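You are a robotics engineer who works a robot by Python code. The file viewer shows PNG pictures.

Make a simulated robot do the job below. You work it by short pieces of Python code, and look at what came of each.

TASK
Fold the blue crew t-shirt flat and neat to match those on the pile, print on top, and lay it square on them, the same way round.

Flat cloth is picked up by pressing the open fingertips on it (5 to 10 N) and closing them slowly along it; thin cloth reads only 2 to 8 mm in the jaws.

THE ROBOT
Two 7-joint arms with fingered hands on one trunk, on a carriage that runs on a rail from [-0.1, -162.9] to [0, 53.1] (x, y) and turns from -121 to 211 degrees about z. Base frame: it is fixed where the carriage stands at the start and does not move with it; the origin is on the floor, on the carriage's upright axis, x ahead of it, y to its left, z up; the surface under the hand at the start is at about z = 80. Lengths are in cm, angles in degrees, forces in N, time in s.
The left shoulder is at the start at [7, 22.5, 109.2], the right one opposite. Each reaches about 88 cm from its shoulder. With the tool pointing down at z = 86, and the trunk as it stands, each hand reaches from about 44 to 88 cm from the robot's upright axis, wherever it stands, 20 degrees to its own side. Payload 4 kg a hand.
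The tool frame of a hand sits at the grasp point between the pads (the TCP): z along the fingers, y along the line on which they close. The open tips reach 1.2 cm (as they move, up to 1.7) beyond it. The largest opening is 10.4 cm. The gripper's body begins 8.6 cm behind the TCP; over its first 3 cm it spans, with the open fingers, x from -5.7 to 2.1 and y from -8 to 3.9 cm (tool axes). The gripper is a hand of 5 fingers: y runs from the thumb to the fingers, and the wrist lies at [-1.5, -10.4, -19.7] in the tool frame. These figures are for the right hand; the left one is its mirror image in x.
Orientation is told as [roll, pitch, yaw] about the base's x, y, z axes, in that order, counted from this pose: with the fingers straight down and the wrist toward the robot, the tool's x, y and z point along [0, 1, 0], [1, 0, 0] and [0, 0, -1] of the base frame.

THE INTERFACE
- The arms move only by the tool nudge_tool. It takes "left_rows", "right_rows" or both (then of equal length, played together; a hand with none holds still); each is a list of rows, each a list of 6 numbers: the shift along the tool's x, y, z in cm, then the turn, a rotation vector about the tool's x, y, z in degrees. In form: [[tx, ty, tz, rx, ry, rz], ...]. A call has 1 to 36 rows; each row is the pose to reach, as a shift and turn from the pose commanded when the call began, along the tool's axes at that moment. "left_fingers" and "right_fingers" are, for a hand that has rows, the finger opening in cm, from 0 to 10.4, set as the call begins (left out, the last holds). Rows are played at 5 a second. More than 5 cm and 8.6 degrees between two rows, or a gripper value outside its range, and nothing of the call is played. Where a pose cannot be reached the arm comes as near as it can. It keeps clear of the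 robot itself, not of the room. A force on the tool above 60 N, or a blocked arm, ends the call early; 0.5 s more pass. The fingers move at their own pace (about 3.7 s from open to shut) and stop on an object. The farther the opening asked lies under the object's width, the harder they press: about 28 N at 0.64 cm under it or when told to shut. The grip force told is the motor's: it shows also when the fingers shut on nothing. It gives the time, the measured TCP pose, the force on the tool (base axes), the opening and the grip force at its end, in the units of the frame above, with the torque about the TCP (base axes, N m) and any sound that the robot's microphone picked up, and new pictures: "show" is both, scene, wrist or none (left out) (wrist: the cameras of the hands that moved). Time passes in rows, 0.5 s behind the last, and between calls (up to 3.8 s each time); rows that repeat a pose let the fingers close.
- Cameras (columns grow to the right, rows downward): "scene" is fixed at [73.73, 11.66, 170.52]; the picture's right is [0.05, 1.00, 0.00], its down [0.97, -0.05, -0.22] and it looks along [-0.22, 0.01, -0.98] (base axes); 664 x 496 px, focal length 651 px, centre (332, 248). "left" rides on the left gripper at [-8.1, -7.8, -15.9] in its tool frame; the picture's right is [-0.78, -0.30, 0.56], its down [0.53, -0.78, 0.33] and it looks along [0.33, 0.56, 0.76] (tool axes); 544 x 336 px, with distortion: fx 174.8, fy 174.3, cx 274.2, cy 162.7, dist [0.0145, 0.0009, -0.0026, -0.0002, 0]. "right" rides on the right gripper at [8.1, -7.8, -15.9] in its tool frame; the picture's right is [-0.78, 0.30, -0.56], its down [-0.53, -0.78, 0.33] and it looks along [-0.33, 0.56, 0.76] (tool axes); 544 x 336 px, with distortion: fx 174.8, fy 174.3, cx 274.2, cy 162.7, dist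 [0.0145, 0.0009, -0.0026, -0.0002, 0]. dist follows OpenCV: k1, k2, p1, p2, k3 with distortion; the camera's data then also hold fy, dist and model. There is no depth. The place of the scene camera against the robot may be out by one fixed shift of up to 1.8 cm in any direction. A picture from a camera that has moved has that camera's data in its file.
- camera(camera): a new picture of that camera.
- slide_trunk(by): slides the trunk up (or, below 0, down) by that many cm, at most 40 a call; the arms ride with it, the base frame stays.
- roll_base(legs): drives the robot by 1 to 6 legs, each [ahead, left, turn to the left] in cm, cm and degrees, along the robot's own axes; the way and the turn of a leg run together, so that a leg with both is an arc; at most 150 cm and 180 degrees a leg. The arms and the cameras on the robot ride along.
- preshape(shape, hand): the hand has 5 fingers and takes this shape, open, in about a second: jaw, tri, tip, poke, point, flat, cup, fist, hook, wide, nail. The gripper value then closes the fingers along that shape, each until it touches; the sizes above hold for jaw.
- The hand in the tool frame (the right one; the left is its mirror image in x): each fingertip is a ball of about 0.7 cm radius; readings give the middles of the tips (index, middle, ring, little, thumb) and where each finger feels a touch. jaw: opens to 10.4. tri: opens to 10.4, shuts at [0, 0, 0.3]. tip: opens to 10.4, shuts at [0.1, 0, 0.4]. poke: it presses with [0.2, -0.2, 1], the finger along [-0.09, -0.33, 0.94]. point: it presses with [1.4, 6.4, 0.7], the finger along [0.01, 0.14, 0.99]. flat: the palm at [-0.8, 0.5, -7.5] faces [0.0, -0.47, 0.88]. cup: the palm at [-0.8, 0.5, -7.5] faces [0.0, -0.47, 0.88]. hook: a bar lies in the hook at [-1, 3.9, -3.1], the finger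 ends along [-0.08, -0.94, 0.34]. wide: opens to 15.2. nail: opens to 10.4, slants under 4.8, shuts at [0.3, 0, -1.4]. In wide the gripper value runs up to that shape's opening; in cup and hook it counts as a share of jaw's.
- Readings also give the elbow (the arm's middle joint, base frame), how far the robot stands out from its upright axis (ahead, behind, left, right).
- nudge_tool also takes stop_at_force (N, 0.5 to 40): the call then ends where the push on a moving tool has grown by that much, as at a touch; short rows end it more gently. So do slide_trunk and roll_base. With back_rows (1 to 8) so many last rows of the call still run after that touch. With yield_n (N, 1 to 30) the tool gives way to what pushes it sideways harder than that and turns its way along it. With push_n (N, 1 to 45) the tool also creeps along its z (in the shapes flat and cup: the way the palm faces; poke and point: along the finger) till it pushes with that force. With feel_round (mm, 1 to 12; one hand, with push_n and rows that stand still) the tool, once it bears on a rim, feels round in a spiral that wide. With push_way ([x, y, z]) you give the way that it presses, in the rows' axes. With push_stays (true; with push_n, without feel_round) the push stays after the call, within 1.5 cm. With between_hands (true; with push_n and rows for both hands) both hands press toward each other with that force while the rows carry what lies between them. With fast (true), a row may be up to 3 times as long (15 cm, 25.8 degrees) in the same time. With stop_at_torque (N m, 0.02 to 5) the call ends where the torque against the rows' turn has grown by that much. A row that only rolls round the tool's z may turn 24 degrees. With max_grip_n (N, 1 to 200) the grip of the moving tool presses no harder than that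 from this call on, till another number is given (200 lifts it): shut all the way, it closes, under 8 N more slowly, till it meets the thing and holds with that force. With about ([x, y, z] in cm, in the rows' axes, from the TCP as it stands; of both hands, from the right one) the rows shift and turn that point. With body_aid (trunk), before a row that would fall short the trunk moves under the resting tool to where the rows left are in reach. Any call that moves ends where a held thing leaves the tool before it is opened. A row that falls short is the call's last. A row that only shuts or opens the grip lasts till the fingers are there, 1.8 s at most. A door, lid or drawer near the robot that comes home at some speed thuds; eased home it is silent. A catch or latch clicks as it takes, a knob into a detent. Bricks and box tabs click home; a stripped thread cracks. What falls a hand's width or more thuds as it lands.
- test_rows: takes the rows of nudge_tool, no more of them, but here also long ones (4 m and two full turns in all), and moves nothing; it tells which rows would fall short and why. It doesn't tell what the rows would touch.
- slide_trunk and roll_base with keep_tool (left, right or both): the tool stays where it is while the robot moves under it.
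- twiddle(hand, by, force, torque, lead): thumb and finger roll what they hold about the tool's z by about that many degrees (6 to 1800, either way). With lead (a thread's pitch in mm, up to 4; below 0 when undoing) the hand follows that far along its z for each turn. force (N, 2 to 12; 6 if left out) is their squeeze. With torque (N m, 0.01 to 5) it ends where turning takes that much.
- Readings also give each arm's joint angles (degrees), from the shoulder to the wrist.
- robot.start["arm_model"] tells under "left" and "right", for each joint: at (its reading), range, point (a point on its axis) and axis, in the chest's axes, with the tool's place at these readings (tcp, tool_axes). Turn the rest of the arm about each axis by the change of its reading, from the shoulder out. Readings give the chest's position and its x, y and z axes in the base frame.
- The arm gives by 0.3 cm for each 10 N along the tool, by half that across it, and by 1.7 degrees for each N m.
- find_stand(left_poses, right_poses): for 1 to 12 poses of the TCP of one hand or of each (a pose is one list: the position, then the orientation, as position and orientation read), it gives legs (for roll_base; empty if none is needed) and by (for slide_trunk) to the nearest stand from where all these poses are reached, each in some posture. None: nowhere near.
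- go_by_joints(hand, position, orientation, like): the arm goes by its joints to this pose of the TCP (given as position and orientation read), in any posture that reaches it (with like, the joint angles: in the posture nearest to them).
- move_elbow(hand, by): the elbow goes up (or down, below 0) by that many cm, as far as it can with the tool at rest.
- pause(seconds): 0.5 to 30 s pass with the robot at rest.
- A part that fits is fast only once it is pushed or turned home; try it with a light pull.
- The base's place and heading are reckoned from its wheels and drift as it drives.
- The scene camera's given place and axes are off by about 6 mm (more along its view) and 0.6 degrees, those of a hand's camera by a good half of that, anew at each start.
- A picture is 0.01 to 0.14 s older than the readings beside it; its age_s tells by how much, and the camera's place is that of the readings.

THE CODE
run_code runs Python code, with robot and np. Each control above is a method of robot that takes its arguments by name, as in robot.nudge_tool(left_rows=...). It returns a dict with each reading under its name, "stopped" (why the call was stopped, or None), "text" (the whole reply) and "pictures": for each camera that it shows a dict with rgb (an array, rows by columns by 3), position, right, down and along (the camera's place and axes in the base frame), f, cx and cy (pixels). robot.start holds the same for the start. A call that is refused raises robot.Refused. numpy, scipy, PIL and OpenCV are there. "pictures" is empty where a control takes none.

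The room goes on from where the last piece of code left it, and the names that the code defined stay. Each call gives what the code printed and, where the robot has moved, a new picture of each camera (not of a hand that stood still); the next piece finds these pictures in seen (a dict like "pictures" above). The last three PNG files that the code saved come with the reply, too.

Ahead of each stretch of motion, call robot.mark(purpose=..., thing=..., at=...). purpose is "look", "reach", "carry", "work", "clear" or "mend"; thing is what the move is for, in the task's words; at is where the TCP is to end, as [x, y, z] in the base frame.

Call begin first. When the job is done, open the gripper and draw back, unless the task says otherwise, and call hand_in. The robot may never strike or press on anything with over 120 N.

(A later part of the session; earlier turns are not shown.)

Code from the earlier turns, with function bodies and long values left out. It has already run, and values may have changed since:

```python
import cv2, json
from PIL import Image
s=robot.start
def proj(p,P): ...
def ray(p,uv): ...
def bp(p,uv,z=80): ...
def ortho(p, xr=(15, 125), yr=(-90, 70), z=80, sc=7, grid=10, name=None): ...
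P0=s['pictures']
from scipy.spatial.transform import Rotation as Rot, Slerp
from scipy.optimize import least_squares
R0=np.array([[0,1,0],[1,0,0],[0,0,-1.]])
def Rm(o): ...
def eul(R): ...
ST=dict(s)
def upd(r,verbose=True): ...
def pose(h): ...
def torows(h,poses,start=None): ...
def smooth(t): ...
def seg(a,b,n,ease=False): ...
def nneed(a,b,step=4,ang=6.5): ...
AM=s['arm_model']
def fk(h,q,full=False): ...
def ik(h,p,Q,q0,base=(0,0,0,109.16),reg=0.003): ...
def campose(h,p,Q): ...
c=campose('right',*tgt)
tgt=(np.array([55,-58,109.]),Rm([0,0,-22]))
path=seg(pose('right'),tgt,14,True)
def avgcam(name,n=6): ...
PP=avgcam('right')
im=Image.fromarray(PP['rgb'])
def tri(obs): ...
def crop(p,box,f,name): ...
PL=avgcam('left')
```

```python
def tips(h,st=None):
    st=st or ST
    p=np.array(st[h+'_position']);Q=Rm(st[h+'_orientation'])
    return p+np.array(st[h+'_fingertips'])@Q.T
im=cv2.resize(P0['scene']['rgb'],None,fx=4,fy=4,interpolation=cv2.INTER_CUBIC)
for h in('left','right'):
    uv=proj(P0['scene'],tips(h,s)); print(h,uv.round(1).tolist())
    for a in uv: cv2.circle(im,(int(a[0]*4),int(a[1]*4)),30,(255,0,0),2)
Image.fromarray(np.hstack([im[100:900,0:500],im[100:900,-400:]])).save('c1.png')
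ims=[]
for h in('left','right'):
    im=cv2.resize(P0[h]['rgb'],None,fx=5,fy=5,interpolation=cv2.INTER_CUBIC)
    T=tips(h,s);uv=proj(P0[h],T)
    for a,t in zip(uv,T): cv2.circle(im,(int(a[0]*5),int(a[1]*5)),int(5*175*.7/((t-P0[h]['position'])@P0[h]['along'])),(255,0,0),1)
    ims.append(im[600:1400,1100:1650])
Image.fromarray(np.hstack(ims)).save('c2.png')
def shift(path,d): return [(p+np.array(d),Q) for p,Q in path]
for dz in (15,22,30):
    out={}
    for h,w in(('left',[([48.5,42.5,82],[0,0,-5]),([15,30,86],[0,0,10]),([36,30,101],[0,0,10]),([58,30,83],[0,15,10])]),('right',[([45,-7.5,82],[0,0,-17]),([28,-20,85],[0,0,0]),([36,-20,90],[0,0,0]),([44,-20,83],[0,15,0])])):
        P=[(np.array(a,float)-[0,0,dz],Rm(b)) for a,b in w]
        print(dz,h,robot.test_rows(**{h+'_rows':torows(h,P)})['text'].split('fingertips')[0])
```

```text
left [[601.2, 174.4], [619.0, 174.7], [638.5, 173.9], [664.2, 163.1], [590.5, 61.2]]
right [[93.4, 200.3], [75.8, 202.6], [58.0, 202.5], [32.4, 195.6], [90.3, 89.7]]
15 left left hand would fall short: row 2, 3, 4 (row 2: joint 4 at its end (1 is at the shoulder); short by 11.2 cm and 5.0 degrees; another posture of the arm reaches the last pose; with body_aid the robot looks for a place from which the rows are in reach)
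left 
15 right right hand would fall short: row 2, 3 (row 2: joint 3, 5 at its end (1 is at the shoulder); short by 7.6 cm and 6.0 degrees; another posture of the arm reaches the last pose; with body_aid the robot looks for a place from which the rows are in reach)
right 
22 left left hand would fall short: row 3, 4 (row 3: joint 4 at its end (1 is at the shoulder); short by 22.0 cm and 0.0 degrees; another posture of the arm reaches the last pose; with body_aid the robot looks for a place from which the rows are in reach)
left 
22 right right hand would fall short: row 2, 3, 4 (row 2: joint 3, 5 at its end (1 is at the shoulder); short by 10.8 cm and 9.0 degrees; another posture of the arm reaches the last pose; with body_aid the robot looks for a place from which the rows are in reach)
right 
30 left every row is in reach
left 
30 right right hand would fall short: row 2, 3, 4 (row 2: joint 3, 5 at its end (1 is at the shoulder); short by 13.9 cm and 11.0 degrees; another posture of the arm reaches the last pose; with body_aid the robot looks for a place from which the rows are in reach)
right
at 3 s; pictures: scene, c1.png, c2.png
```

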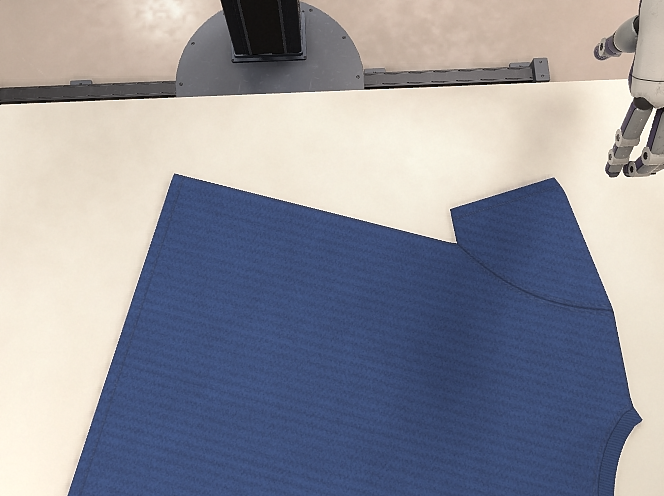

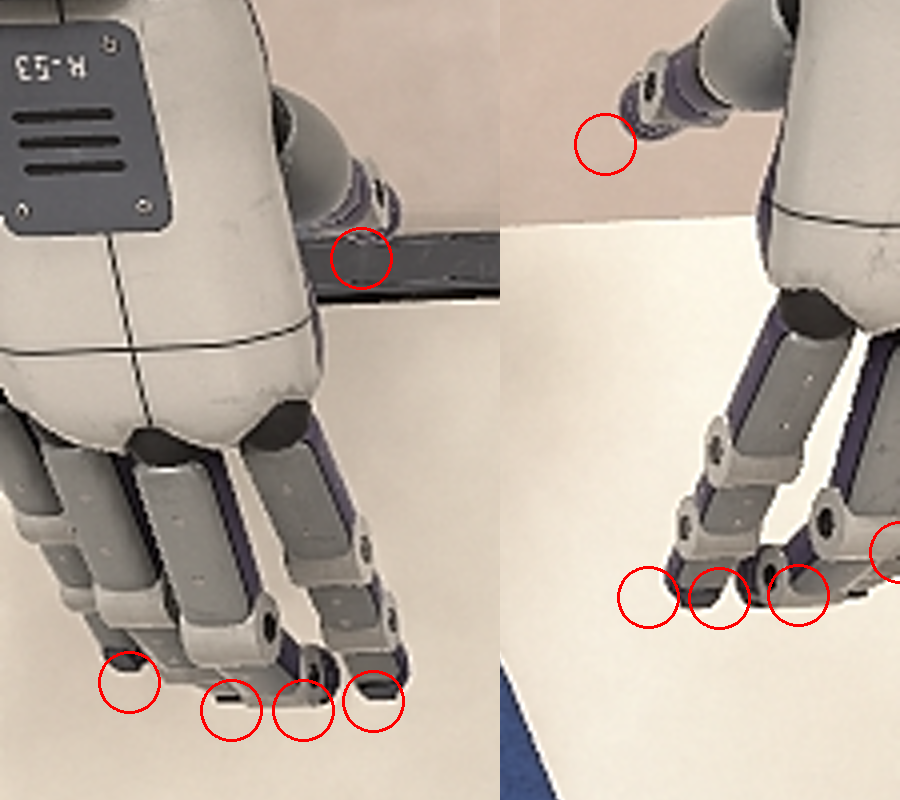

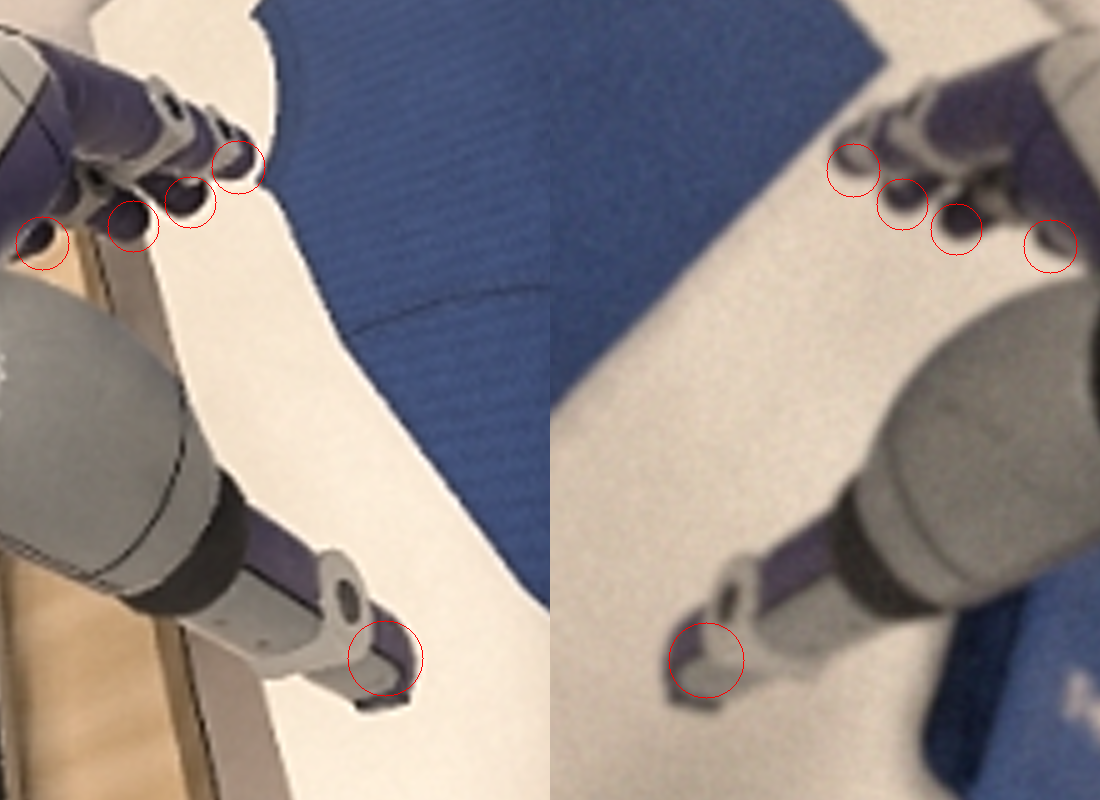

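```python
TL,TR=tips('left',s),tips('right',s)
pts=[(TL[0],((696-500)/4+564-.4,(578+100)/4-.4)),(TL[4],((652-500)/4+564-.4,(112+100)/4-.4)),(TR[0],(380/4-.4,(668+100)/4-.4)),(TR[4],(370/4-.4,(212+100)/4-.4)),
 (bp(P0['right'],(181.3,241),80.2)[0],(174.3,173.5)),(bp(PL,(333.7,244.3),80.2)[0],(554.5,177.3)),(bp(PL,(384.3,201.3),80.2)[0],(450.3,209)),(bp(PL,(370,183),80.2)[0],(456.5,243))]
def corr(p,x):
    c=dict(p);D=Rot.from_rotvec(x[3:],degrees=True).as_matrix()
    c['position']=p['position']+x[:3]
    for k in('right','down','along'): c[k]=D@p[k]
    return c
f=lambda x:np.r_[np.concatenate([proj(corr(P0['scene'],x),X)-uv for X,uv in pts])/1.5,x[:3]/1.5,x[3:]/.6]
rs=least_squares(f,np.zeros(6));XS=rs.x;print(XS.round(2),(rs.fun[:-6]*1.5).round(1))
def sc(): return corr(robot.camera(camera='scene')['pictures']['scene'],XS)
S0=sc()
K=dict(hem=(174.3,173.5),armpit=(456.5,243),cuff_lo=(450.3,209),cuff_hi=(554.5,177.3),shoulder=(612,309),collar=(642,419.5),hem_edge=(68,495))
K={k:bp(S0,v,80.2)[0][:2] for k,v in K.items()}
K['farhem']=(bp(P0['right'],(287,131.5),80.2)[0][:2]+bp(PP,(49,30.5),80.2)[0][:2])/2
K['farcollar']=bp(PL,(270,122.5),80.2)[0][:2]
K['fararmpit']=bp(PL,(333,54.7),80.2)[0][:2]
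U=K['armpit']-K['hem'];U/=np.linalg.norm(U);V=K['hem_edge']-K['hem'];V/=np.linalg.norm(V)
print(np.degrees(np.arctan2(*U[::-1])),np.degrees(np.arctan2(*V[::-1])))
O=(K['hem']+K['farhem'])/2; U=np.array([-V[1],V[0]])
for k,v in K.items(): print(k,v.round(1),'u,v',((v-O)@U).round(1),((v-O)@V).round(1))
for dz in(25,30,34):
  for h,w in(('left',[([48.5,42.5,82],[0,0,-5]),([15,30,86],[0,0,10]),([25,30,95],[0,0,10]),([36,30,98],[0,0,10]),([58,30,83],[0,15,10])]),('right',[([45,-7.5,82],[0,0,-17]),([28,-20,85],[0,0,0]),([36,-20,90],[0,0,0]),([44,-20,83],[0,15,0])])):
    q=np.array([40,25,-20,90,20,-50,30.])
    for a,b in w:
        q,e=ik(h,a,Rm(b),q,(0,0,0,109.16+dz)); print(dz,h,a,q.round(),round(e,2),(fk(h,q,1)[2][3]+[0,0,109.16+dz]).round())
```

```text
[-0.31 -0.81 -1.19  0.31 -0.58  0.3 ] [ 0.3 -0.8  1.   0.  -0.5 -0.4 -1.   0.4  4.   0.7 -1.  -0.6 -0.5 -0.2
 -2.2  1.2]
73.01420461155749 -17.553680049144226
hem [42.3 -9.8] u,v -0.8 -24.9
armpit [54.4 29.8] u,v 40.6 -25.3
cuff_lo [49.4 29.4] u,v 38.6 -29.9
cuff_hi [45.4 44.8] u,v 52.1 -38.4
shoulder [64.7 50.4] u,v 63.3 -21.7
collar [79.5 52.3] u,v 69.6 -8.2
hem_edge [ 85.3 -23.4] u,v -0.8 20.2
farhem [ 90.3 -23.3] u,v 0.8 24.9
farcollar [94.7 47.2] u,v 69.3 7.8
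fararmpit [101.9  14.3] u,v 40.1 24.6
25 left [48.5, 42.5, 82] [  2.  57. -28.  88.  44. -31.  17.] 0.0 [ 10.  51. 115.]
25 left [15, 30, 86] [-63.  64. -23. 134. -44. -55. 102.] 0.01 [ -6.  53. 125.]
25 left [25, 30, 95] [-31.  85. -38. 141. -19. -59. 106.] 3.73 [  6.  56. 130.]
25 left [36, 30, 98] [ -5.  77. -33. 141.  15. -68.  80.] 0.14 [  8.  55. 125.]
25 left [58, 30, 83] [ 32.  36. -44.  74.  34. -63.  37.] 0.0 [ 23.  41. 111.]
25 right [45, -7.5, 82] [  3.   9. -40. 100. -23. -76.  60.] 0.0 [ 10. -27. 101.]
25 right [28, -20, 85] [-25.  46. -37. 131. -18. -62.  64.] 0.0 [ -2. -46. 111.]
25 right [36, -20, 90] [ -9.  45. -35. 132.  -1. -71.  55.] 0.0 [  5. -46. 109.]
25 right [44, -20, 83] [  9.  34. -37. 105.  19. -74.  40.] 0.0 [ 13. -41. 106.]
30 left [48.5, 42.5, 82] [  6.  53. -34.  79.  45. -25.  14.] 0.0 [ 11.  49. 118.]
30 left [15, 30, 86] [-63.  44. -14. 125. -41. -39.  86.] 0.01 [-14.  46. 126.]
30 left [25, 30, 95] [-52.  60. -10. 140. -14. -57.  77.] 0.0 [ -6.  52. 127.]
30 left [36, 30, 98] [-22.  58. -16. 135.   8. -66.  63.] 0.0 [  2.  51. 121.]
30 left [58, 30, 83] [ 26.  26. -29.  65.  24. -60.  26.] 0.0 [ 22.  36. 112.]
30 right [45, -7.5, 82] [  2.   8. -40.  90. -25. -68.  64.] 0.0 [ 10. -26. 105.]
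30 right [28, -20, 85] [-24.  42. -39. 121. -21. -55.  65.] 0.0 [ -2. -45. 115.]
30 right [36, -20, 90] [-11.  43. -37. 123.  -5. -63.  57.] 0.0 [  4. -45. 114.]
30 right [44, -20, 83] [  9.  32. -39.  96.  16. -66.  40.] 0.0 [ 13. -40. 110.]
34 left [48.5, 42.5, 82] [ 10.  49. -41.  70.  47. -19.  11.] 0.0 [ 12.  47. 121.]
34 left [15, 30, 86] [-60.   9.   7. 116.  -0. -20.  18.] 0.01 [-21.  28. 125.]
34 left [25, 30, 95] [-50.  14.   8. 133.   4. -47.  19.] 0.0 [-17.  31. 121.]
34 left [36, 30, 98] [-28.  18.   5. 129.   7. -66.  19.] 0.0 [ -6.  33. 114.]
34 left [58, 30, 83] [ 23.  10.  -3.  55.   8. -57.   8.] 0.0 [ 22.  28. 113.]
34 right [45, -7.5, 82] [  2.   6. -39.  82. -28. -61.  67.] 0.0 [ 10. -25. 109.]
34 right [28, -20, 85] [-23.  39. -40. 113. -24. -49.  68.] 0.0 [ -2. -43. 118.]
34 right [36, -20, 90] [-11.  41. -39. 116.  -9. -58.  58.] 0.0 [  4. -44. 117.]
34 right [44, -20, 83] [  9.  30. -42.  89.  15. -59.  41.] 0.0 [ 13. -38. 114.]
at 3 s; pictures: none, as the robot has not moved
```

```python
def chain(a,ws,step=4,ang=6.5):
    out=[]
    for b in ws:
        out+=seg(a,b,nneed(a,b,step,ang)); a=b
    return out
def PZ(p,o): return (np.array(p,float),Rm(o))
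def tst(**kw):
    t=robot.test_rows(**{h+'_rows':torows(h,P) for h,P in kw.items()})['text']
    return ' | '.join(l for l in t.split('\n') if 'fingertips' not in l)
for h in('left','right'):
    p,Q=pose(h); print(h,tst(**{h:[(p-[0,0,31],Q)]}))
for dz in(28,31,34):
  for xe in (14,16):
    p,Q=pose('left')
    W=[(p,Q),PZ([48.5,43.5,82],[0,0,-17.5]),PZ([48.5,43.5,85],[0,0,-17.5]),PZ([xe,30,85],[0,0,0]),PZ([xe+4,30,90],[0,0,0]),PZ([28,30,95],[0,0,0]),PZ([36,30,96],[0,0,0]),PZ([48,30,93],[0,5,0]),PZ([58,30,83],[0,15,0])]
    print(dz,xe,tst(left=shift(W,[0,0,-dz])))
```

```text
left every row is in reach
right every row is in reach
28 14 every row is in reach
28 16 every row is in reach
31 14 every row is in reach
31 16 every row is in reach
34 14 every row is in reach
34 16 every row is in reach
at 3 s; pictures: scene
```

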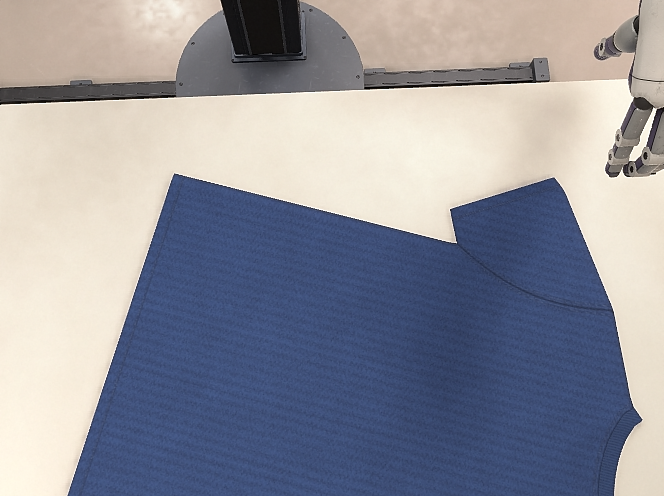

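```python
def SH(u,v): return O+U*u+V*v
yaw0=-17.4
gR=K['hem']+U*2.4+V*3.4
gL=K['cuff_hi']+U*(-0.7)+V*4.4
print(gR,gL)
robot.mark(purpose='reach',thing='blue t-shirt, near hem corner',at=[*gR,81.5])
r=upd(robot.slide_trunk(by=30,keep_tool='both'))
print(r['chest position'])
q,e=ik('right',[*gR,94],Rm([0,0,yaw0]),np.array([20,30,-40,115,0,-80,50.]),(0,0,0,r['chest position'][2]));print(q.round(),e)
r=upd(robot.go_by_joints(hand='right',position=[*map(float,gR),94],orientation=[0,0,yaw0],like=list(map(float,q))))
print(r['text'])
```

```text
[46.29376557 -8.49738743] [49.41715375 42.75882038]
t 8.4 stopped None
  left [49.08, 38.73, 112.34] [0.0, -0.1, 0.0] F [0.0, 0.0, 0.1] w 10.37 g 0.0 q [68.5, 85.6, -80.4, 119.2, 57.2, -51.3, 45.0]
  right [54.96, -57.97, 108.99] [-0.1, 0.1, -22.1] F [0.0, 0.2, 0.0] w 10.37 g 0.1 q [85.0, 81.3, -101.7, 85.8, -113.4, 42.0, -140.0]
[-0.0, 0.0, 138.94]
[ 13.  17. -47. 109. -13. -90.  64.] 0.0007786764678072167
t 13.3 stopped None
  left [49.08, 38.74, 112.38] [0.0, -0.1, 0.0] F [0.1, -0.1, 0.1] w 10.37 g 0.1 q [68.4, 85.5, -80.5, 119.1, 56.9, -51.2, 45.2]
  right [46.28, -8.45, 93.97] [0.0, -0.1, -17.5] F [-0.3, -0.5, -0.5] w 10.38 g 0.0 q [11.3, 15.2, -45.0, 109.1, -14.3, -89.2, 62.3]
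time_s: 13.3
left_position: [49.08, 38.74, 112.38]
left_orientation: [0.0, -0.1, 0.0]
left_ft_force: [0.1, -0.1, 0.1]
left_moment: [0.01, 0.02, 0.0]
left_width: 10.37
left_finger_force: 0.1
left_shape: jaw
left_fingertips: [[-0.6, 5.77, 0.28], [1.12, 5.86, 0.39], [2.77, 6.01, -0.01], [4.31, 5.71, -1.89], [0.02, -5.91, 0.23]]
left_joint angles: [68.4, 85.5, -80.5, 119.1, 56.9, -51.2, 45.2]
left_elbow: [11.4, 56.2, 137.7]
right_position: [46.28, -8.45, 93.97]
right_orientation: [0.0, -0.1, -17.5]
right_ft_force: [-0.3, -0.5, -0.5]
right_moment: [0.07, -0.07, 0.04]
right_width: 10.38
right_finger_force: 0.0
right_shape: jaw
right_fingertips: [[0.59, 5.78, 0.28], [-1.16, 5.89, 0.38], [-2.72, 5.92, -0.04], [-4.36, 5.71, -1.91], [0.04, -5.88, 0.12]]
right_joint angles: [11.3, 15.2, -45.0, 109.1, -14.3, -89.2, 62.3]
right_elbow: [14.9, -30.0, 106.9]
trunk travel left (down, up): [-88.7, 5.3]
robot x, y, heading: [0.26, -0.44, -0.0]
stands out: [57.0, 23.0, 75.0, 185.0]
chest position: [0.01, 0.01, 139.14]
chest axes: [[1.0, 0.0, 0.0], [0.0, 1.0, 0.0], [0.0, 0.0, 1.0]]
at 13 s; pictures: scene, right
```

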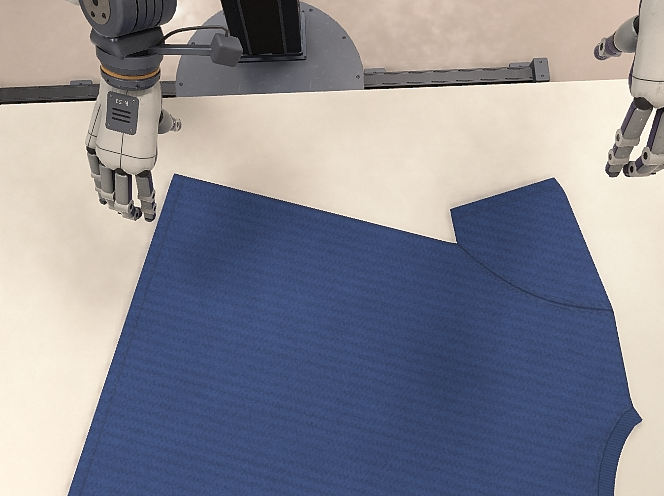

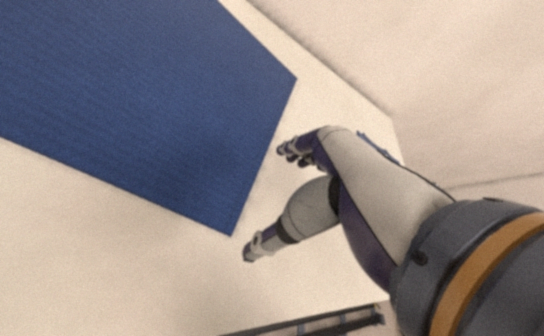

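```python
PR=avgcam('right')
print('hem corner',bp(PR,(231,237),80.2), tri([(P0['right'],(181.3,241)),(PR,(231,237))]))
def mv(left=None,right=None,verbose=True,starts=None,**kw):
    a={}
    for h,P in(('left',left),('right',right)):
        if P is not None: a[h+'_rows']=torows(h,P,(starts or {}).get(h))
    return upd(robot.nudge_tool(**a,**kw),verbose)
hL=PZ([*gL,84.5],[0,0,yaw0]);hR=PZ([*gR,84.5],[0,0,yaw0])
print(tst(right=[hR,PZ([28,-20,85],[0,0,0]),PZ([36,-20,89],[0,0,0]),PZ([44,-20,83],[0,15,0])],left=[hL,PZ([15,30,85],[0,0,0]),PZ([36,30,96],[0,0,0]),PZ([58,30,83],[0,15,0])]))
robot.mark(purpose='reach',thing='blue t-shirt, near sleeve and hem corner',at=[*gL,81.7])
r=mv(seg(pose('left'),hL,10,True),seg(pose('right'),hR,10,True),left_fingers=4.5,right_fingers=4.0)
for h in('left','right'): print(h,r[h+'_fingertips'],tips(h).round(1).tolist())
def showtips(h,z=80.2,name=None,half=12,sc=30):
    p=avgcam(h,3);c=pose(h)[0]
    xr=(c[0]-half,c[0]+half);yr=(c[1]-half,c[1]+half)
    im=ortho(p,xr,yr,z,sc,grid=2)
    for t in tips(h): cv2.circle(im,(int((yr[1]-t[1])*sc),int((xr[1]-t[0])*sc)),int(.7*sc),(0,255,0),1)
    return im
Image.fromarray(np.hstack([showtips('left'),showtips('right')])).save('c1.png')
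```

```text
hem corner [[42.29862463 -9.72138603 80.2       ]] (array([42.29, -8.89, 82.38]), [array([-0.2,  0.3]), array([ 0.1, -0.5])])
every row is in reach
t 15.8 stopped None
  left [49.43, 42.71, 84.52] [0.1, 0.2, -17.5] F [-0.1, -0.1, -0.1] w 4.61 g 0.1 q [53.2, 64.1, -104.4, 77.4, 61.5, -3.9, 21.3]
  right [46.23, -8.55, 84.51] [-0.1, 0.2, -17.6] F [0.0, -0.1, 0.3] w 4.1 g 0.0 q [8.7, 14.4, -46.9, 94.0, -17.9, -74.3, 68.8]
left [[-0.62, 2.97, 0.31], [1.1, 2.96, 0.4], [2.63, 3.06, -0.02], [4.19, 3.2, -1.23], [-0.07, -3.12, 0.3]] [[52.1, 41.2, 84.2], [52.6, 42.9, 84.1], [53.1, 44.3, 84.5], [53.7, 45.7, 85.7], [46.4, 43.6, 84.2]]
right [[0.62, 2.72, 0.44], [-1.04, 2.69, 0.44], [-2.71, 2.78, -0.01], [-4.15, 2.89, -1.22], [0.01, -2.75, 0.33]] [[49.0, -8.8, 84.1], [48.5, -10.4, 84.1], [48.1, -12.0, 84.5], [47.7, -13.4, 85.7], [43.6, -7.7, 84.2]]
at 16 s; pictures: scene, right, left, c1.png
```

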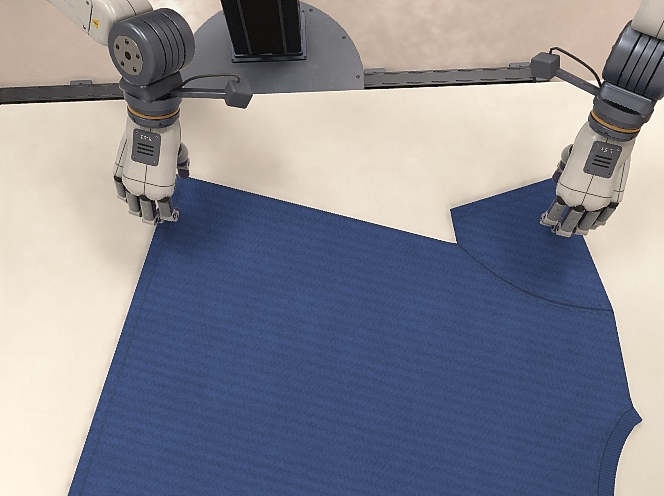

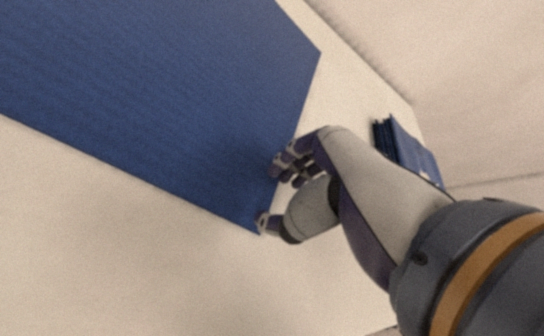

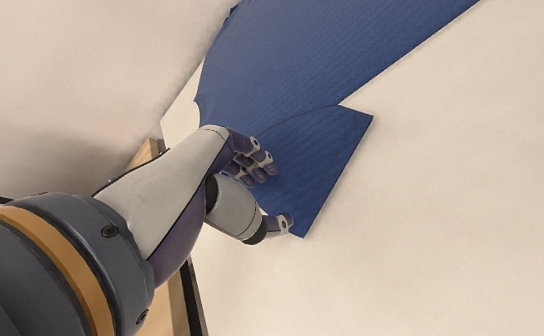

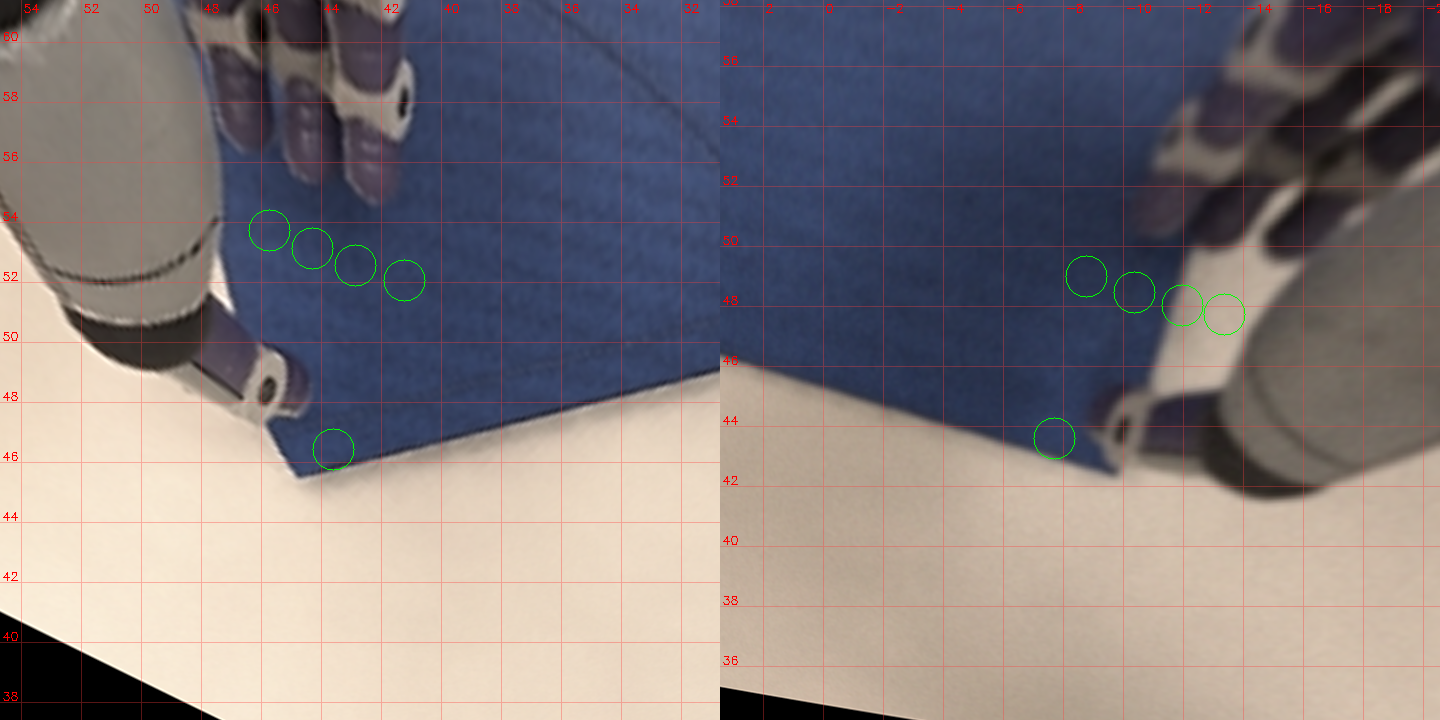

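```python
gL=gL+V*.2;gR=gR+V*.2
a=PZ([*gL,82.1],[0,0,yaw0]);b=PZ([*gR,82.1],[0,0,yaw0])
r=mv(seg(pose('left'),a,3),seg(pose('right'),b,3),stop_at_force=5)
Z=[[0]*6]
r=upd(robot.nudge_tool(left_rows=Z*5,right_rows=Z*5,push_n=7))
print(r['text'])
```

```text
t 17.3 stopped None
  left [49.63, 42.71, 82.08] [-0.3, -0.4, -17.4] F [-0.2, 0.1, 0.3] w 4.61 g 0.0 q [52.9, 60.3, -108.3, 71.9, 63.0, 0.9, 22.1]
  right [46.51, -8.52, 82.15] [0.0, 0.2, -17.0] F [0.2, -0.1, 0.2] w 4.1 g 0.0 q [8.8, 13.6, -47.1, 89.2, -18.7, -70.0, 70.0]
t 18.8 stopped None
  left [49.65, 42.7, 81.36] [-0.1, -0.7, -17.4] F [-0.7, 0.9, 9.1] w 4.37 g 0.2 q [52.3, 58.9, -108.9, 69.7, 63.1, 2.3, 22.5]
  right [46.55, -8.55, 81.33] [0.1, -0.4, -17.1] F [0.2, -0.2, 6.8] w 4.11 g 0.1 q [8.7, 13.2, -47.2, 87.2, -19.8, -68.2, 70.9]
time_s: 18.8
left_position: [49.65, 42.7, 81.36]
left_orientation: [-0.1, -0.7, -17.4]
left_ft_force: [-0.7, 0.9, 9.1]
left_mean force: [-0.2, 0.58, 3.71]
left_moment: [0.03, 0.08, 0.02]
left_width: 4.37
left_finger_force: 0.2
left_shape: jaw
left_fingertips: [[-0.64, 2.85, 0.4], [1.07, 2.85, 0.38], [2.63, 3.06, -0.02], [4.19, 3.2, -1.23], [-0.07, -3.12, 0.3]]
left_joint angles: [52.3, 58.9, -108.9, 69.7, 63.1, 2.3, 22.5]
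left_elbow: [21.8, 50.6, 127.0]
right_position: [46.55, -8.55, 81.33]
right_orientation: [0.1, -0.4, -17.1]
right_ft_force: [0.2, -0.2, 6.8]
right_mean force: [0.0, -0.21, 3.49]
right_moment: [-0.06, -0.07, 0.01]
right_width: 4.11
right_finger_force: 0.1
right_shape: jaw
right_fingertips: [[0.62, 2.72, 0.44], [-1.04, 2.69, 0.44], [-2.71, 2.78, -0.01], [-4.15, 2.89, -1.22], [0.01, -2.75, 0.33]]
right_joint angles: [8.7, 13.2, -47.2, 87.2, -19.8, -68.2, 70.9]
right_elbow: [13.4, -28.8, 106.4]
left joints allow a turn about the tool's z of: [0.0, 0.0]
right joints allow a turn about the tool's z of: [50.0, -80.0]
trunk travel left (down, up): [-88.7, 5.3]
robot x, y, heading: [0.26, -0.44, -0.0]
stands out: [56.0, 23.0, 75.0, 185.0]
chest position: [-0.22, -0.08, 139.21]
chest axes: [[1.0, 0.0, 0.0017], [0.0, 1.0, 0.0006], [-0.0017, -0.0006, 1.0]]
at 19 s; pictures: scene, right, left
```

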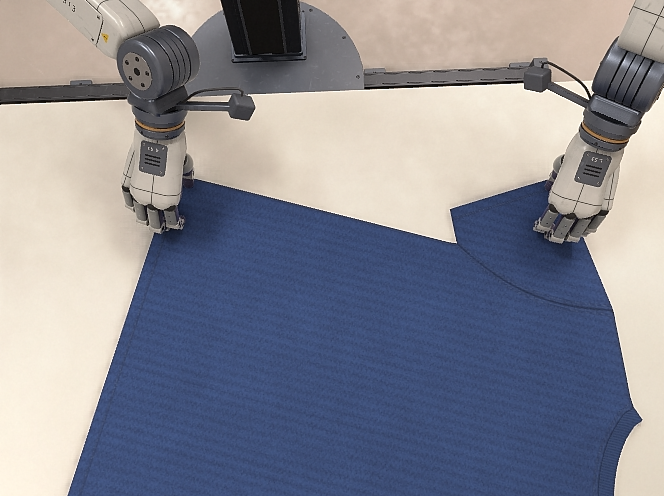

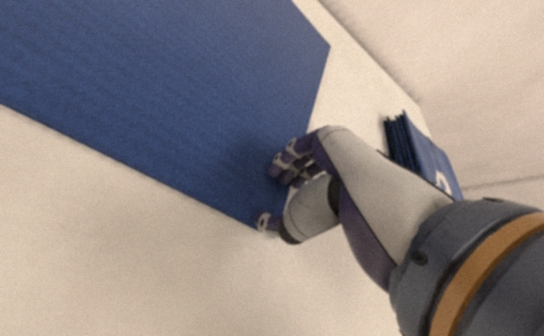

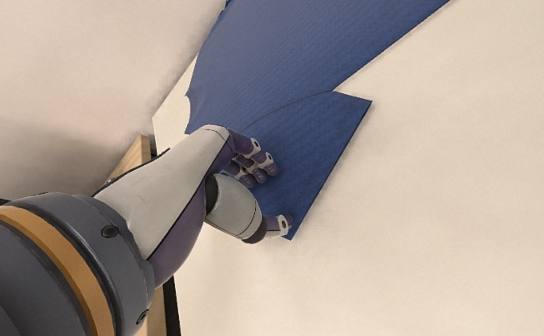

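```python
r=upd(robot.nudge_tool(left_rows=Z*11,right_rows=Z*11,push_n=7,left_fingers=0,right_fingers=0,show='both'))
print(r['text'])
def zoom(name='c1.png',box=(200,110,360,280),f=4):
    ims=[]
    for h in('left','right'):
        im=Image.fromarray(avgcam(h,3)['rgb']).crop(box); ims.append(np.array(im.resize((im.width*f,im.height*f),Image.BICUBIC)))
    a=np.hstack(ims).astype(float)/255
    Image.fromarray((a**.7*255).astype(np.uint8)).save(name)
zoom()
```

```text
t 23.2 stopped None
  left [49.72, 42.68, 81.38] [-0.2, -0.6, -17.4] F [0.2, 0.3, 6.5] w 0.0 g 28.3 q [52.8, 58.9, -109.4, 69.8, 63.1, 2.3, 22.7]
  right [46.54, -8.48, 81.34] [0.2, -0.3, -17.0] F [-0.5, 0.7, 7.1] w 0.0 g 28.3 q [8.6, 13.2, -47.1, 87.3, -19.6, -68.2, 70.8]
time_s: 23.2
left_position: [49.72, 42.68, 81.38]
left_orientation: [-0.2, -0.6, -17.4]
left_ft_force: [0.2, 0.3, 6.5]
left_mean force: [0.18, 0.01, 6.58]
left_moment: [-0.01, 0.0, 0.01]
left_width: 0.0
left_finger_force: 28.3
left_shape: jaw
left_fingertips: [[-0.73, 0.32, 0.55], [0.91, 0.34, 0.44], [2.68, -0.06, 0.1], [4.26, 0.12, -1.18], [-0.02, -0.89, 0.39]]
left_joint angles: [52.8, 58.9, -109.4, 69.8, 63.1, 2.3, 22.7]
left_elbow: [21.9, 50.6, 127.1]
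right_position: [46.54, -8.48, 81.34]
right_orientation: [0.2, -0.3, -17.0]
right_ft_force: [-0.5, 0.7, 7.1]
right_mean force: [-0.49, 0.38, 6.73]
right_moment: [0.02, 0.0, 0.0]
right_width: 0.0
right_finger_force: 28.3
right_shape: jaw
right_fingertips: [[0.71, 0.16, 0.4], [-1.09, 0.25, 0.33], [-2.78, 0.01, -0.02], [-4.3, 0.26, -1.25], [-0.17, -0.07, 0.16]]
right_joint angles: [8.6, 13.2, -47.1, 87.3, -19.6, -68.2, 70.8]
right_elbow: [13.4, -28.8, 106.3]
left joints allow a turn about the tool's z of: [0.0, 0.0]
right joints allow a turn about the tool's z of: [50.0, -80.0]
trunk travel left (down, up): [-88.7, 5.3]
robot x, y, heading: [0.26, -0.44, -0.0]
stands out: [54.0, 23.0, 75.0, 185.0]
chest position: [-0.17, -0.04, 139.2]
chest axes: [[1.0, 0.0, 0.0013], [0.0, 1.0, 0.0003], [-0.0013, -0.0003, 1.0]]
at 23 s; pictures: scene, right, left, c1.png
```

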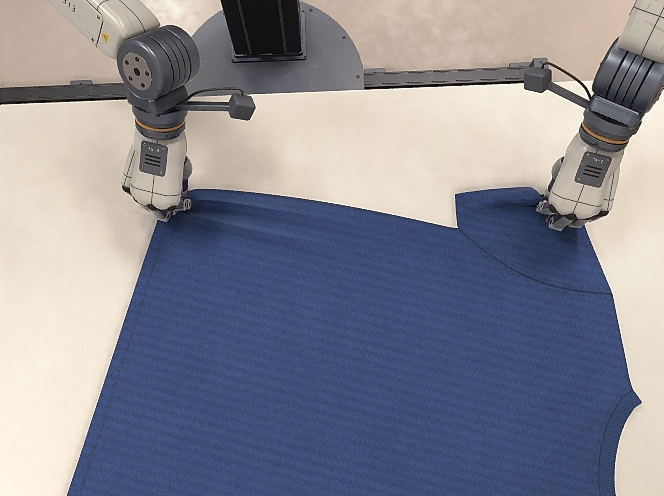

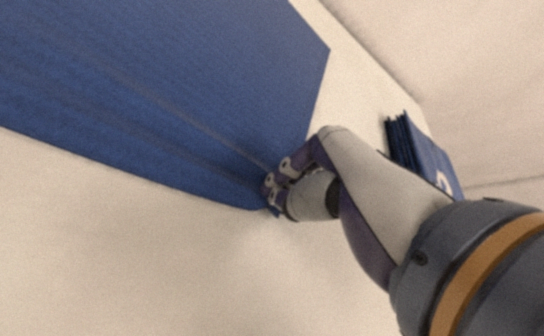

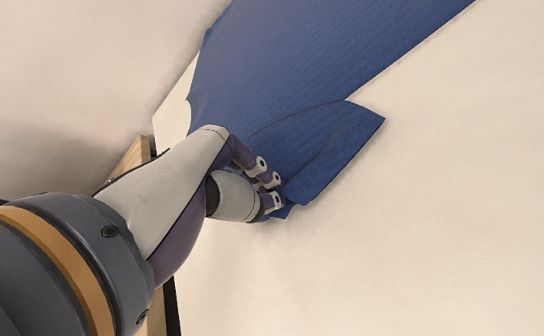

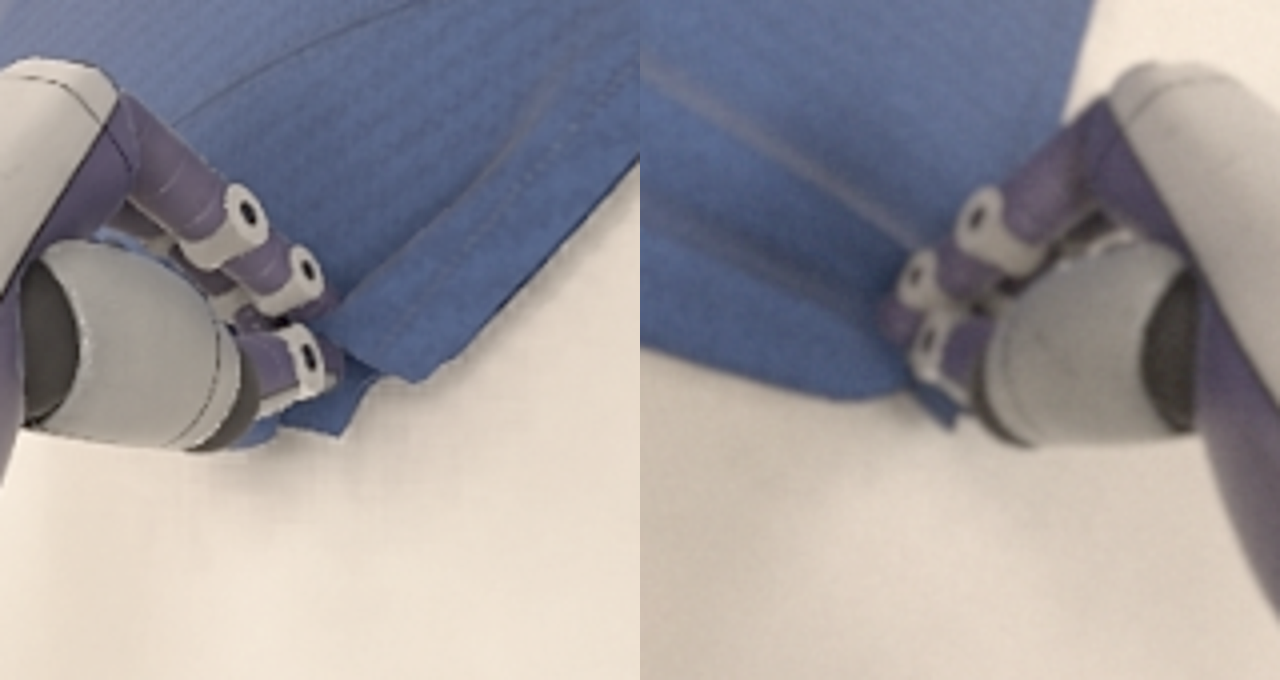

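```python
pl,pr=pose('left')[0],pose('right')[0]
m0=(pl+pr)[:2]/2; d0=(pl-pr)[:2]/2
m1=np.array([25.0,3.4]); rot=17.3
def dragpose(t):
    c=m0*(1-t)+m1*t; a=np.radians(rot*t); d=np.array([[np.cos(a),-np.sin(a)],[np.sin(a),np.cos(a)]])@d0
    z=81.4+2.0*min(1,t/0.12)
    return PZ([*(c+d),z],[0,0,-17.3+rot*t]),PZ([*(c-d),z],[0,0,-17.3+rot*t])
print(dragpose(1)[0][0],dragpose(1)[1][0])
T=np.linspace(0,1,21)[1:]
print(tst(left=[dragpose(t)[0] for t in T]+[PZ([24,28.3,92],[0,0,0]),PZ([36,28.3,96],[0,0,0]),PZ([53,28.3,83],[0,-10,0])],right=[dragpose(t)[1] for t in T]+[PZ([32,-21.5,85],[0,0,0]),PZ([36,-21.5,86],[0,0,0]),PZ([42,-21.5,83],[0,-10,0])]))
T=0.4*smooth(np.linspace(0,1,13)[1:])*.5+0.4*np.linspace(0,1,13)[1:]*.5
robot.mark(purpose='carry',thing='blue t-shirt, drawn nearer and square to the table',at=list(dragpose(1)[0][0]))
r=mv([dragpose(t)[0] for t in T],[dragpose(t)[1] for t in T])
zoom()
```

```text
[18.91122039 28.2956073  83.4       ] [ 31.08877961 -21.4956073   83.4       ]
every row is in reach
t 26.0 stopped None
  left [37.29, 37.25, 83.08] [0.2, 0.3, -10.4] F [0.3, 0.2, 0.0] w 0.0 g 28.5 q [-8.5, 65.0, -41.0, 100.2, 8.7, -22.1, 55.0]
  right [40.39, -14.01, 83.12] [0.1, 0.0, -10.7] F [0.2, 0.1, 0.2] w 0.0 g 3.0 q [-0.8, 26.5, -45.8, 103.9, -16.2, -66.2, 67.0]
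at 26 s; pictures: scene, right, left, c1.png
```

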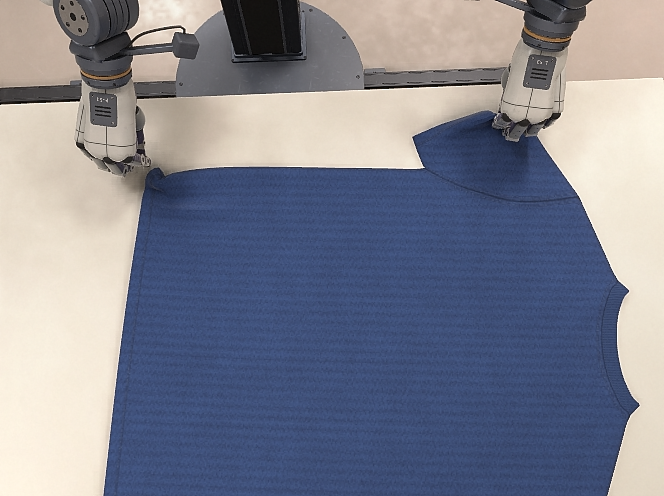

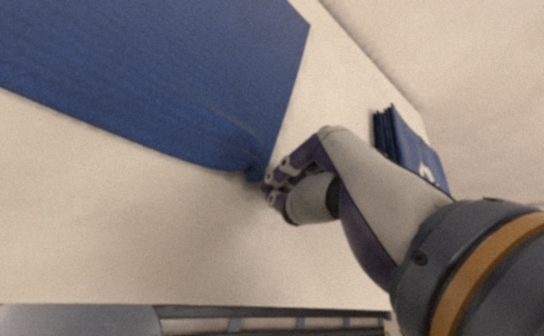

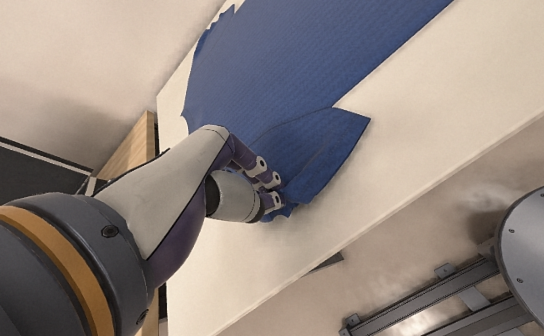

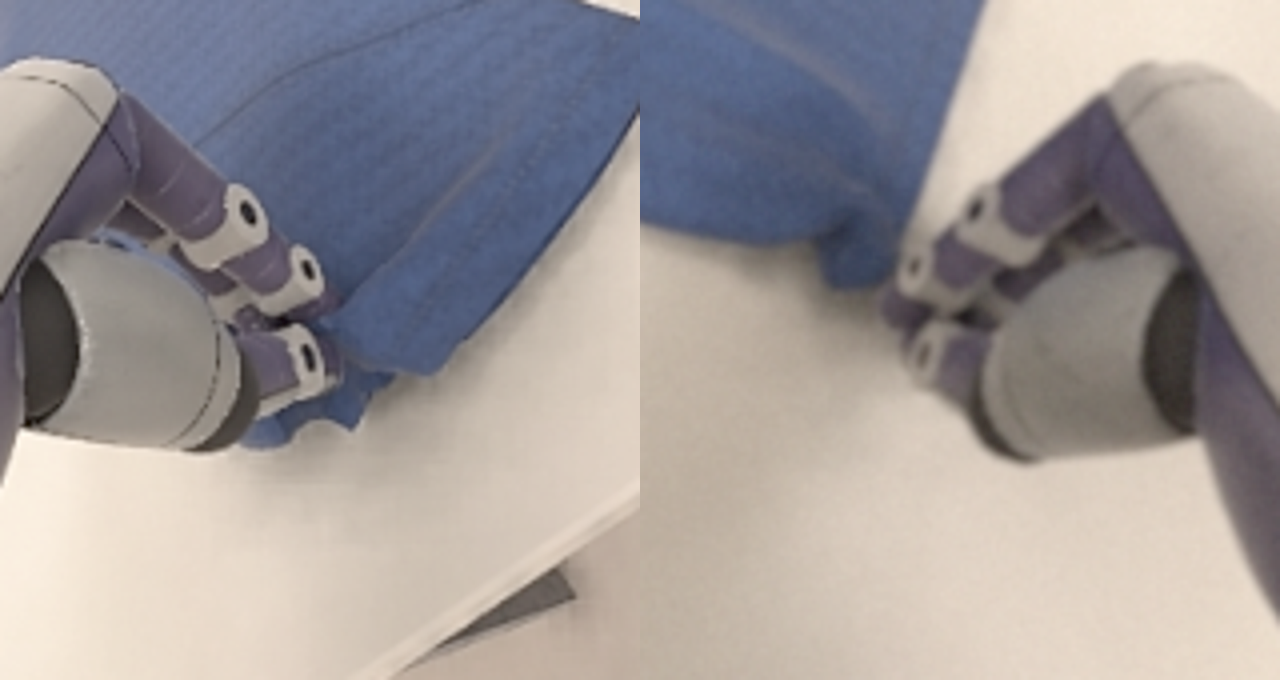

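```python
print(r['text'])
S1=sc()
crop(S1,(120,140,220,220),9,'c1.png')
ortho(S1,xr=(25,92),yr=(-35,62),z=80.2,sc=11,grid=5,name='c2.png')
Image.fromarray(showtips('right')).save('c3.png')
```

```text
time_s: 26.0
left_position: [37.29, 37.25, 83.08]
left_orientation: [0.2, 0.3, -10.4]
left_ft_force: [0.3, 0.2, 0.0]
left_moment: [-0.02, -0.03, -0.01]
left_width: 0.0
left_finger_force: 28.5
left_shape: jaw
left_fingertips: [[-0.73, 0.32, 0.55], [0.91, 0.34, 0.44], [2.68, -0.06, 0.1], [4.26, 0.12, -1.18], [-0.02, -0.89, 0.39]]
left_joint angles: [-8.5, 65.0, -41.0, 100.2, 8.7, -22.1, 55.0]
left_elbow: [6.2, 52.7, 123.6]
right_position: [40.39, -14.01, 83.12]
right_orientation: [0.1, 0.0, -10.7]
right_ft_force: [0.2, 0.1, 0.2]
right_moment: [-0.01, 0.03, -0.01]
right_width: 0.0
right_finger_force: 3.0
right_shape: jaw
right_fingertips: [[0.76, 0.35, 0.51], [-1.19, 0.3, 0.5], [-2.77, 0.25, 0.09], [-4.33, 0.61, -1.2], [-0.11, -0.31, 0.05]]
right_joint angles: [-0.8, 26.5, -45.8, 103.9, -16.2, -66.2, 67.0]
right_elbow: [8.0, -36.4, 108.1]
left joints allow a turn about the tool's z of: [20.0, -260.0]
right joints allow a turn about the tool's z of: [80.0, -80.0]
trunk travel left (down, up): [-88.7, 5.3]
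robot x, y, heading: [0.26, -0.44, -0.0]
stands out: [45.0, 23.0, 75.0, 185.0]
chest position: [-0.03, -0.02, 139.2]
chest axes: [[1.0, 0.0, 0.0002], [0.0, 1.0, 0.0002], [-0.0002, -0.0002, 1.0]]
at 26 s; pictures: c1.png, c2.png, c3.png
```

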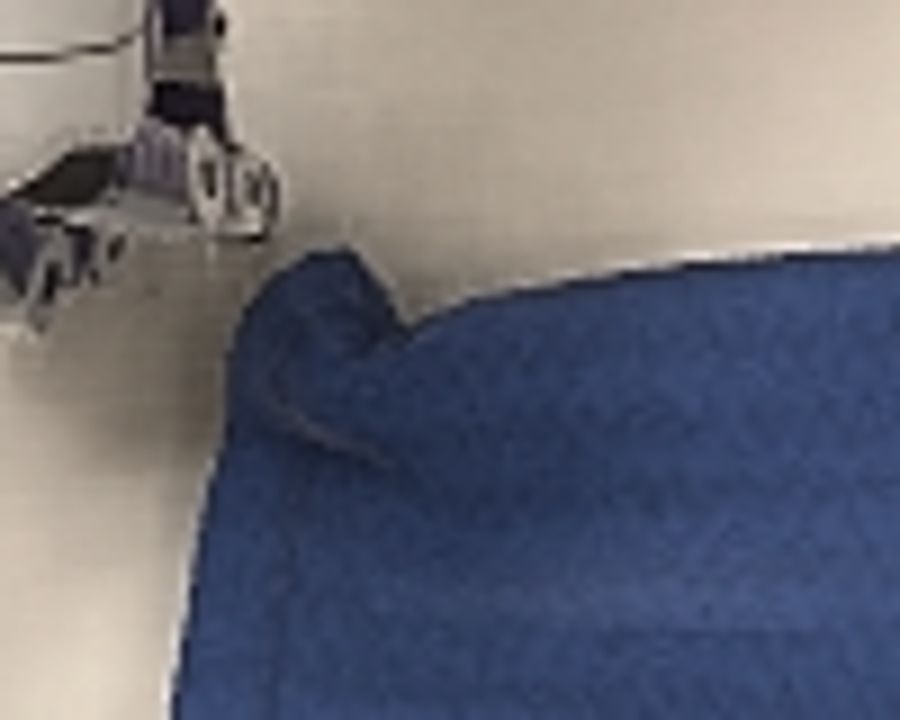

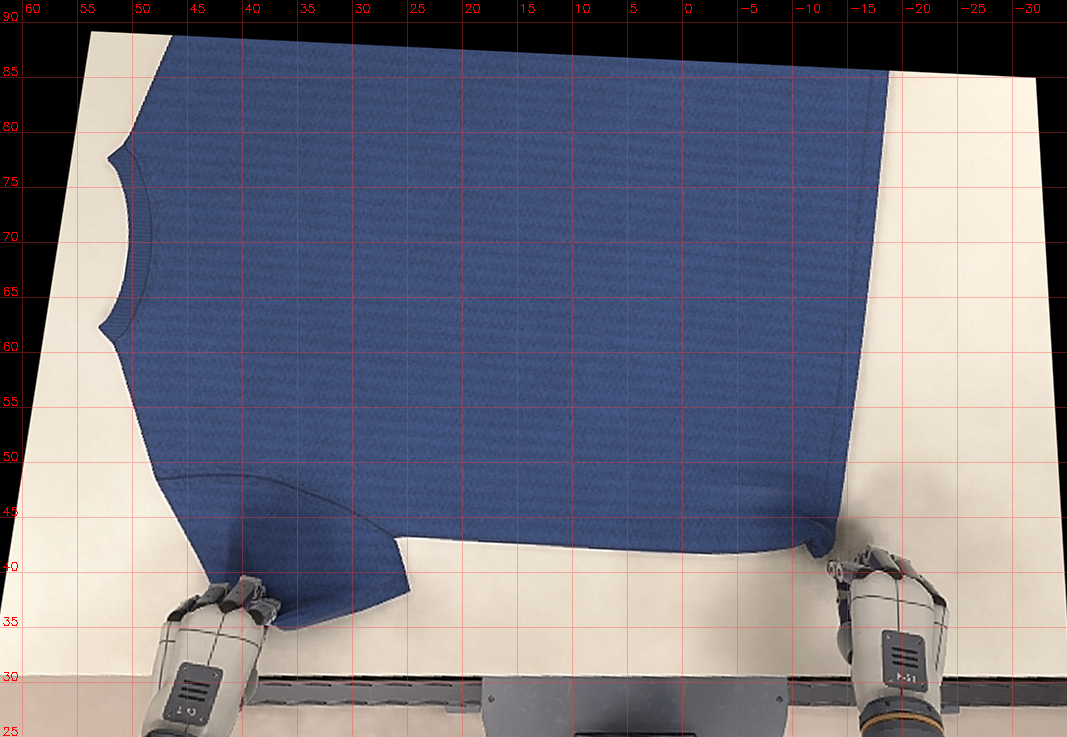

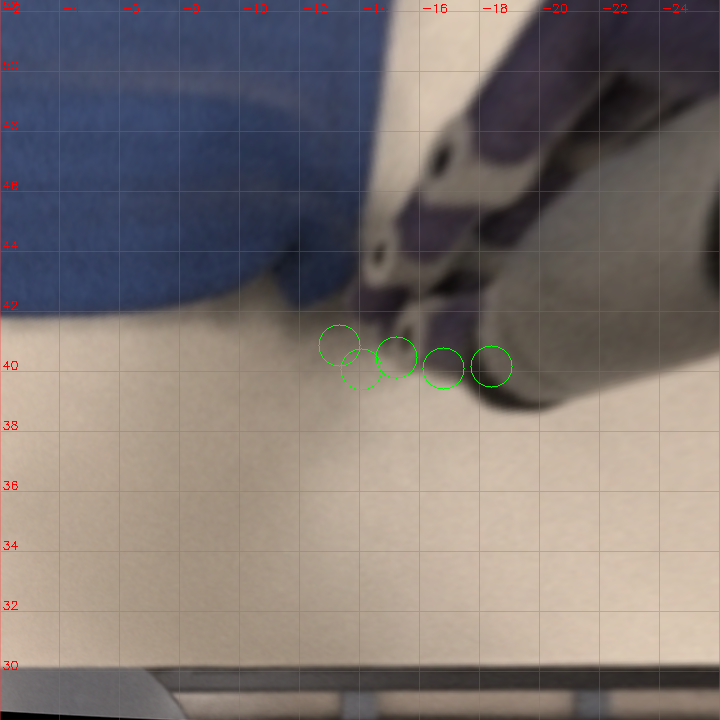

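```python
def gcrop(p,box,f,name=None,g=.6):
    im=Image.fromarray(p['rgb']).crop(box); a=np.array(im.resize((im.width*f,im.height*f),Image.BICUBIC)).astype(float)/255
    a=(a**g*255).astype(np.uint8)
    if name: Image.fromarray(a).save(name)
    return a
A=avgcam('left',8);B=avgcam('right',10)
gcrop(A,(240,95,390,235),7,'c1.png')
gcrop(B,(190,110,300,210),9,'c2.png')
gcrop(A,(140,0,300,140),7,'c3.png')
```

```text
at 26 s; pictures: c1.png, c2.png, c3.png
```

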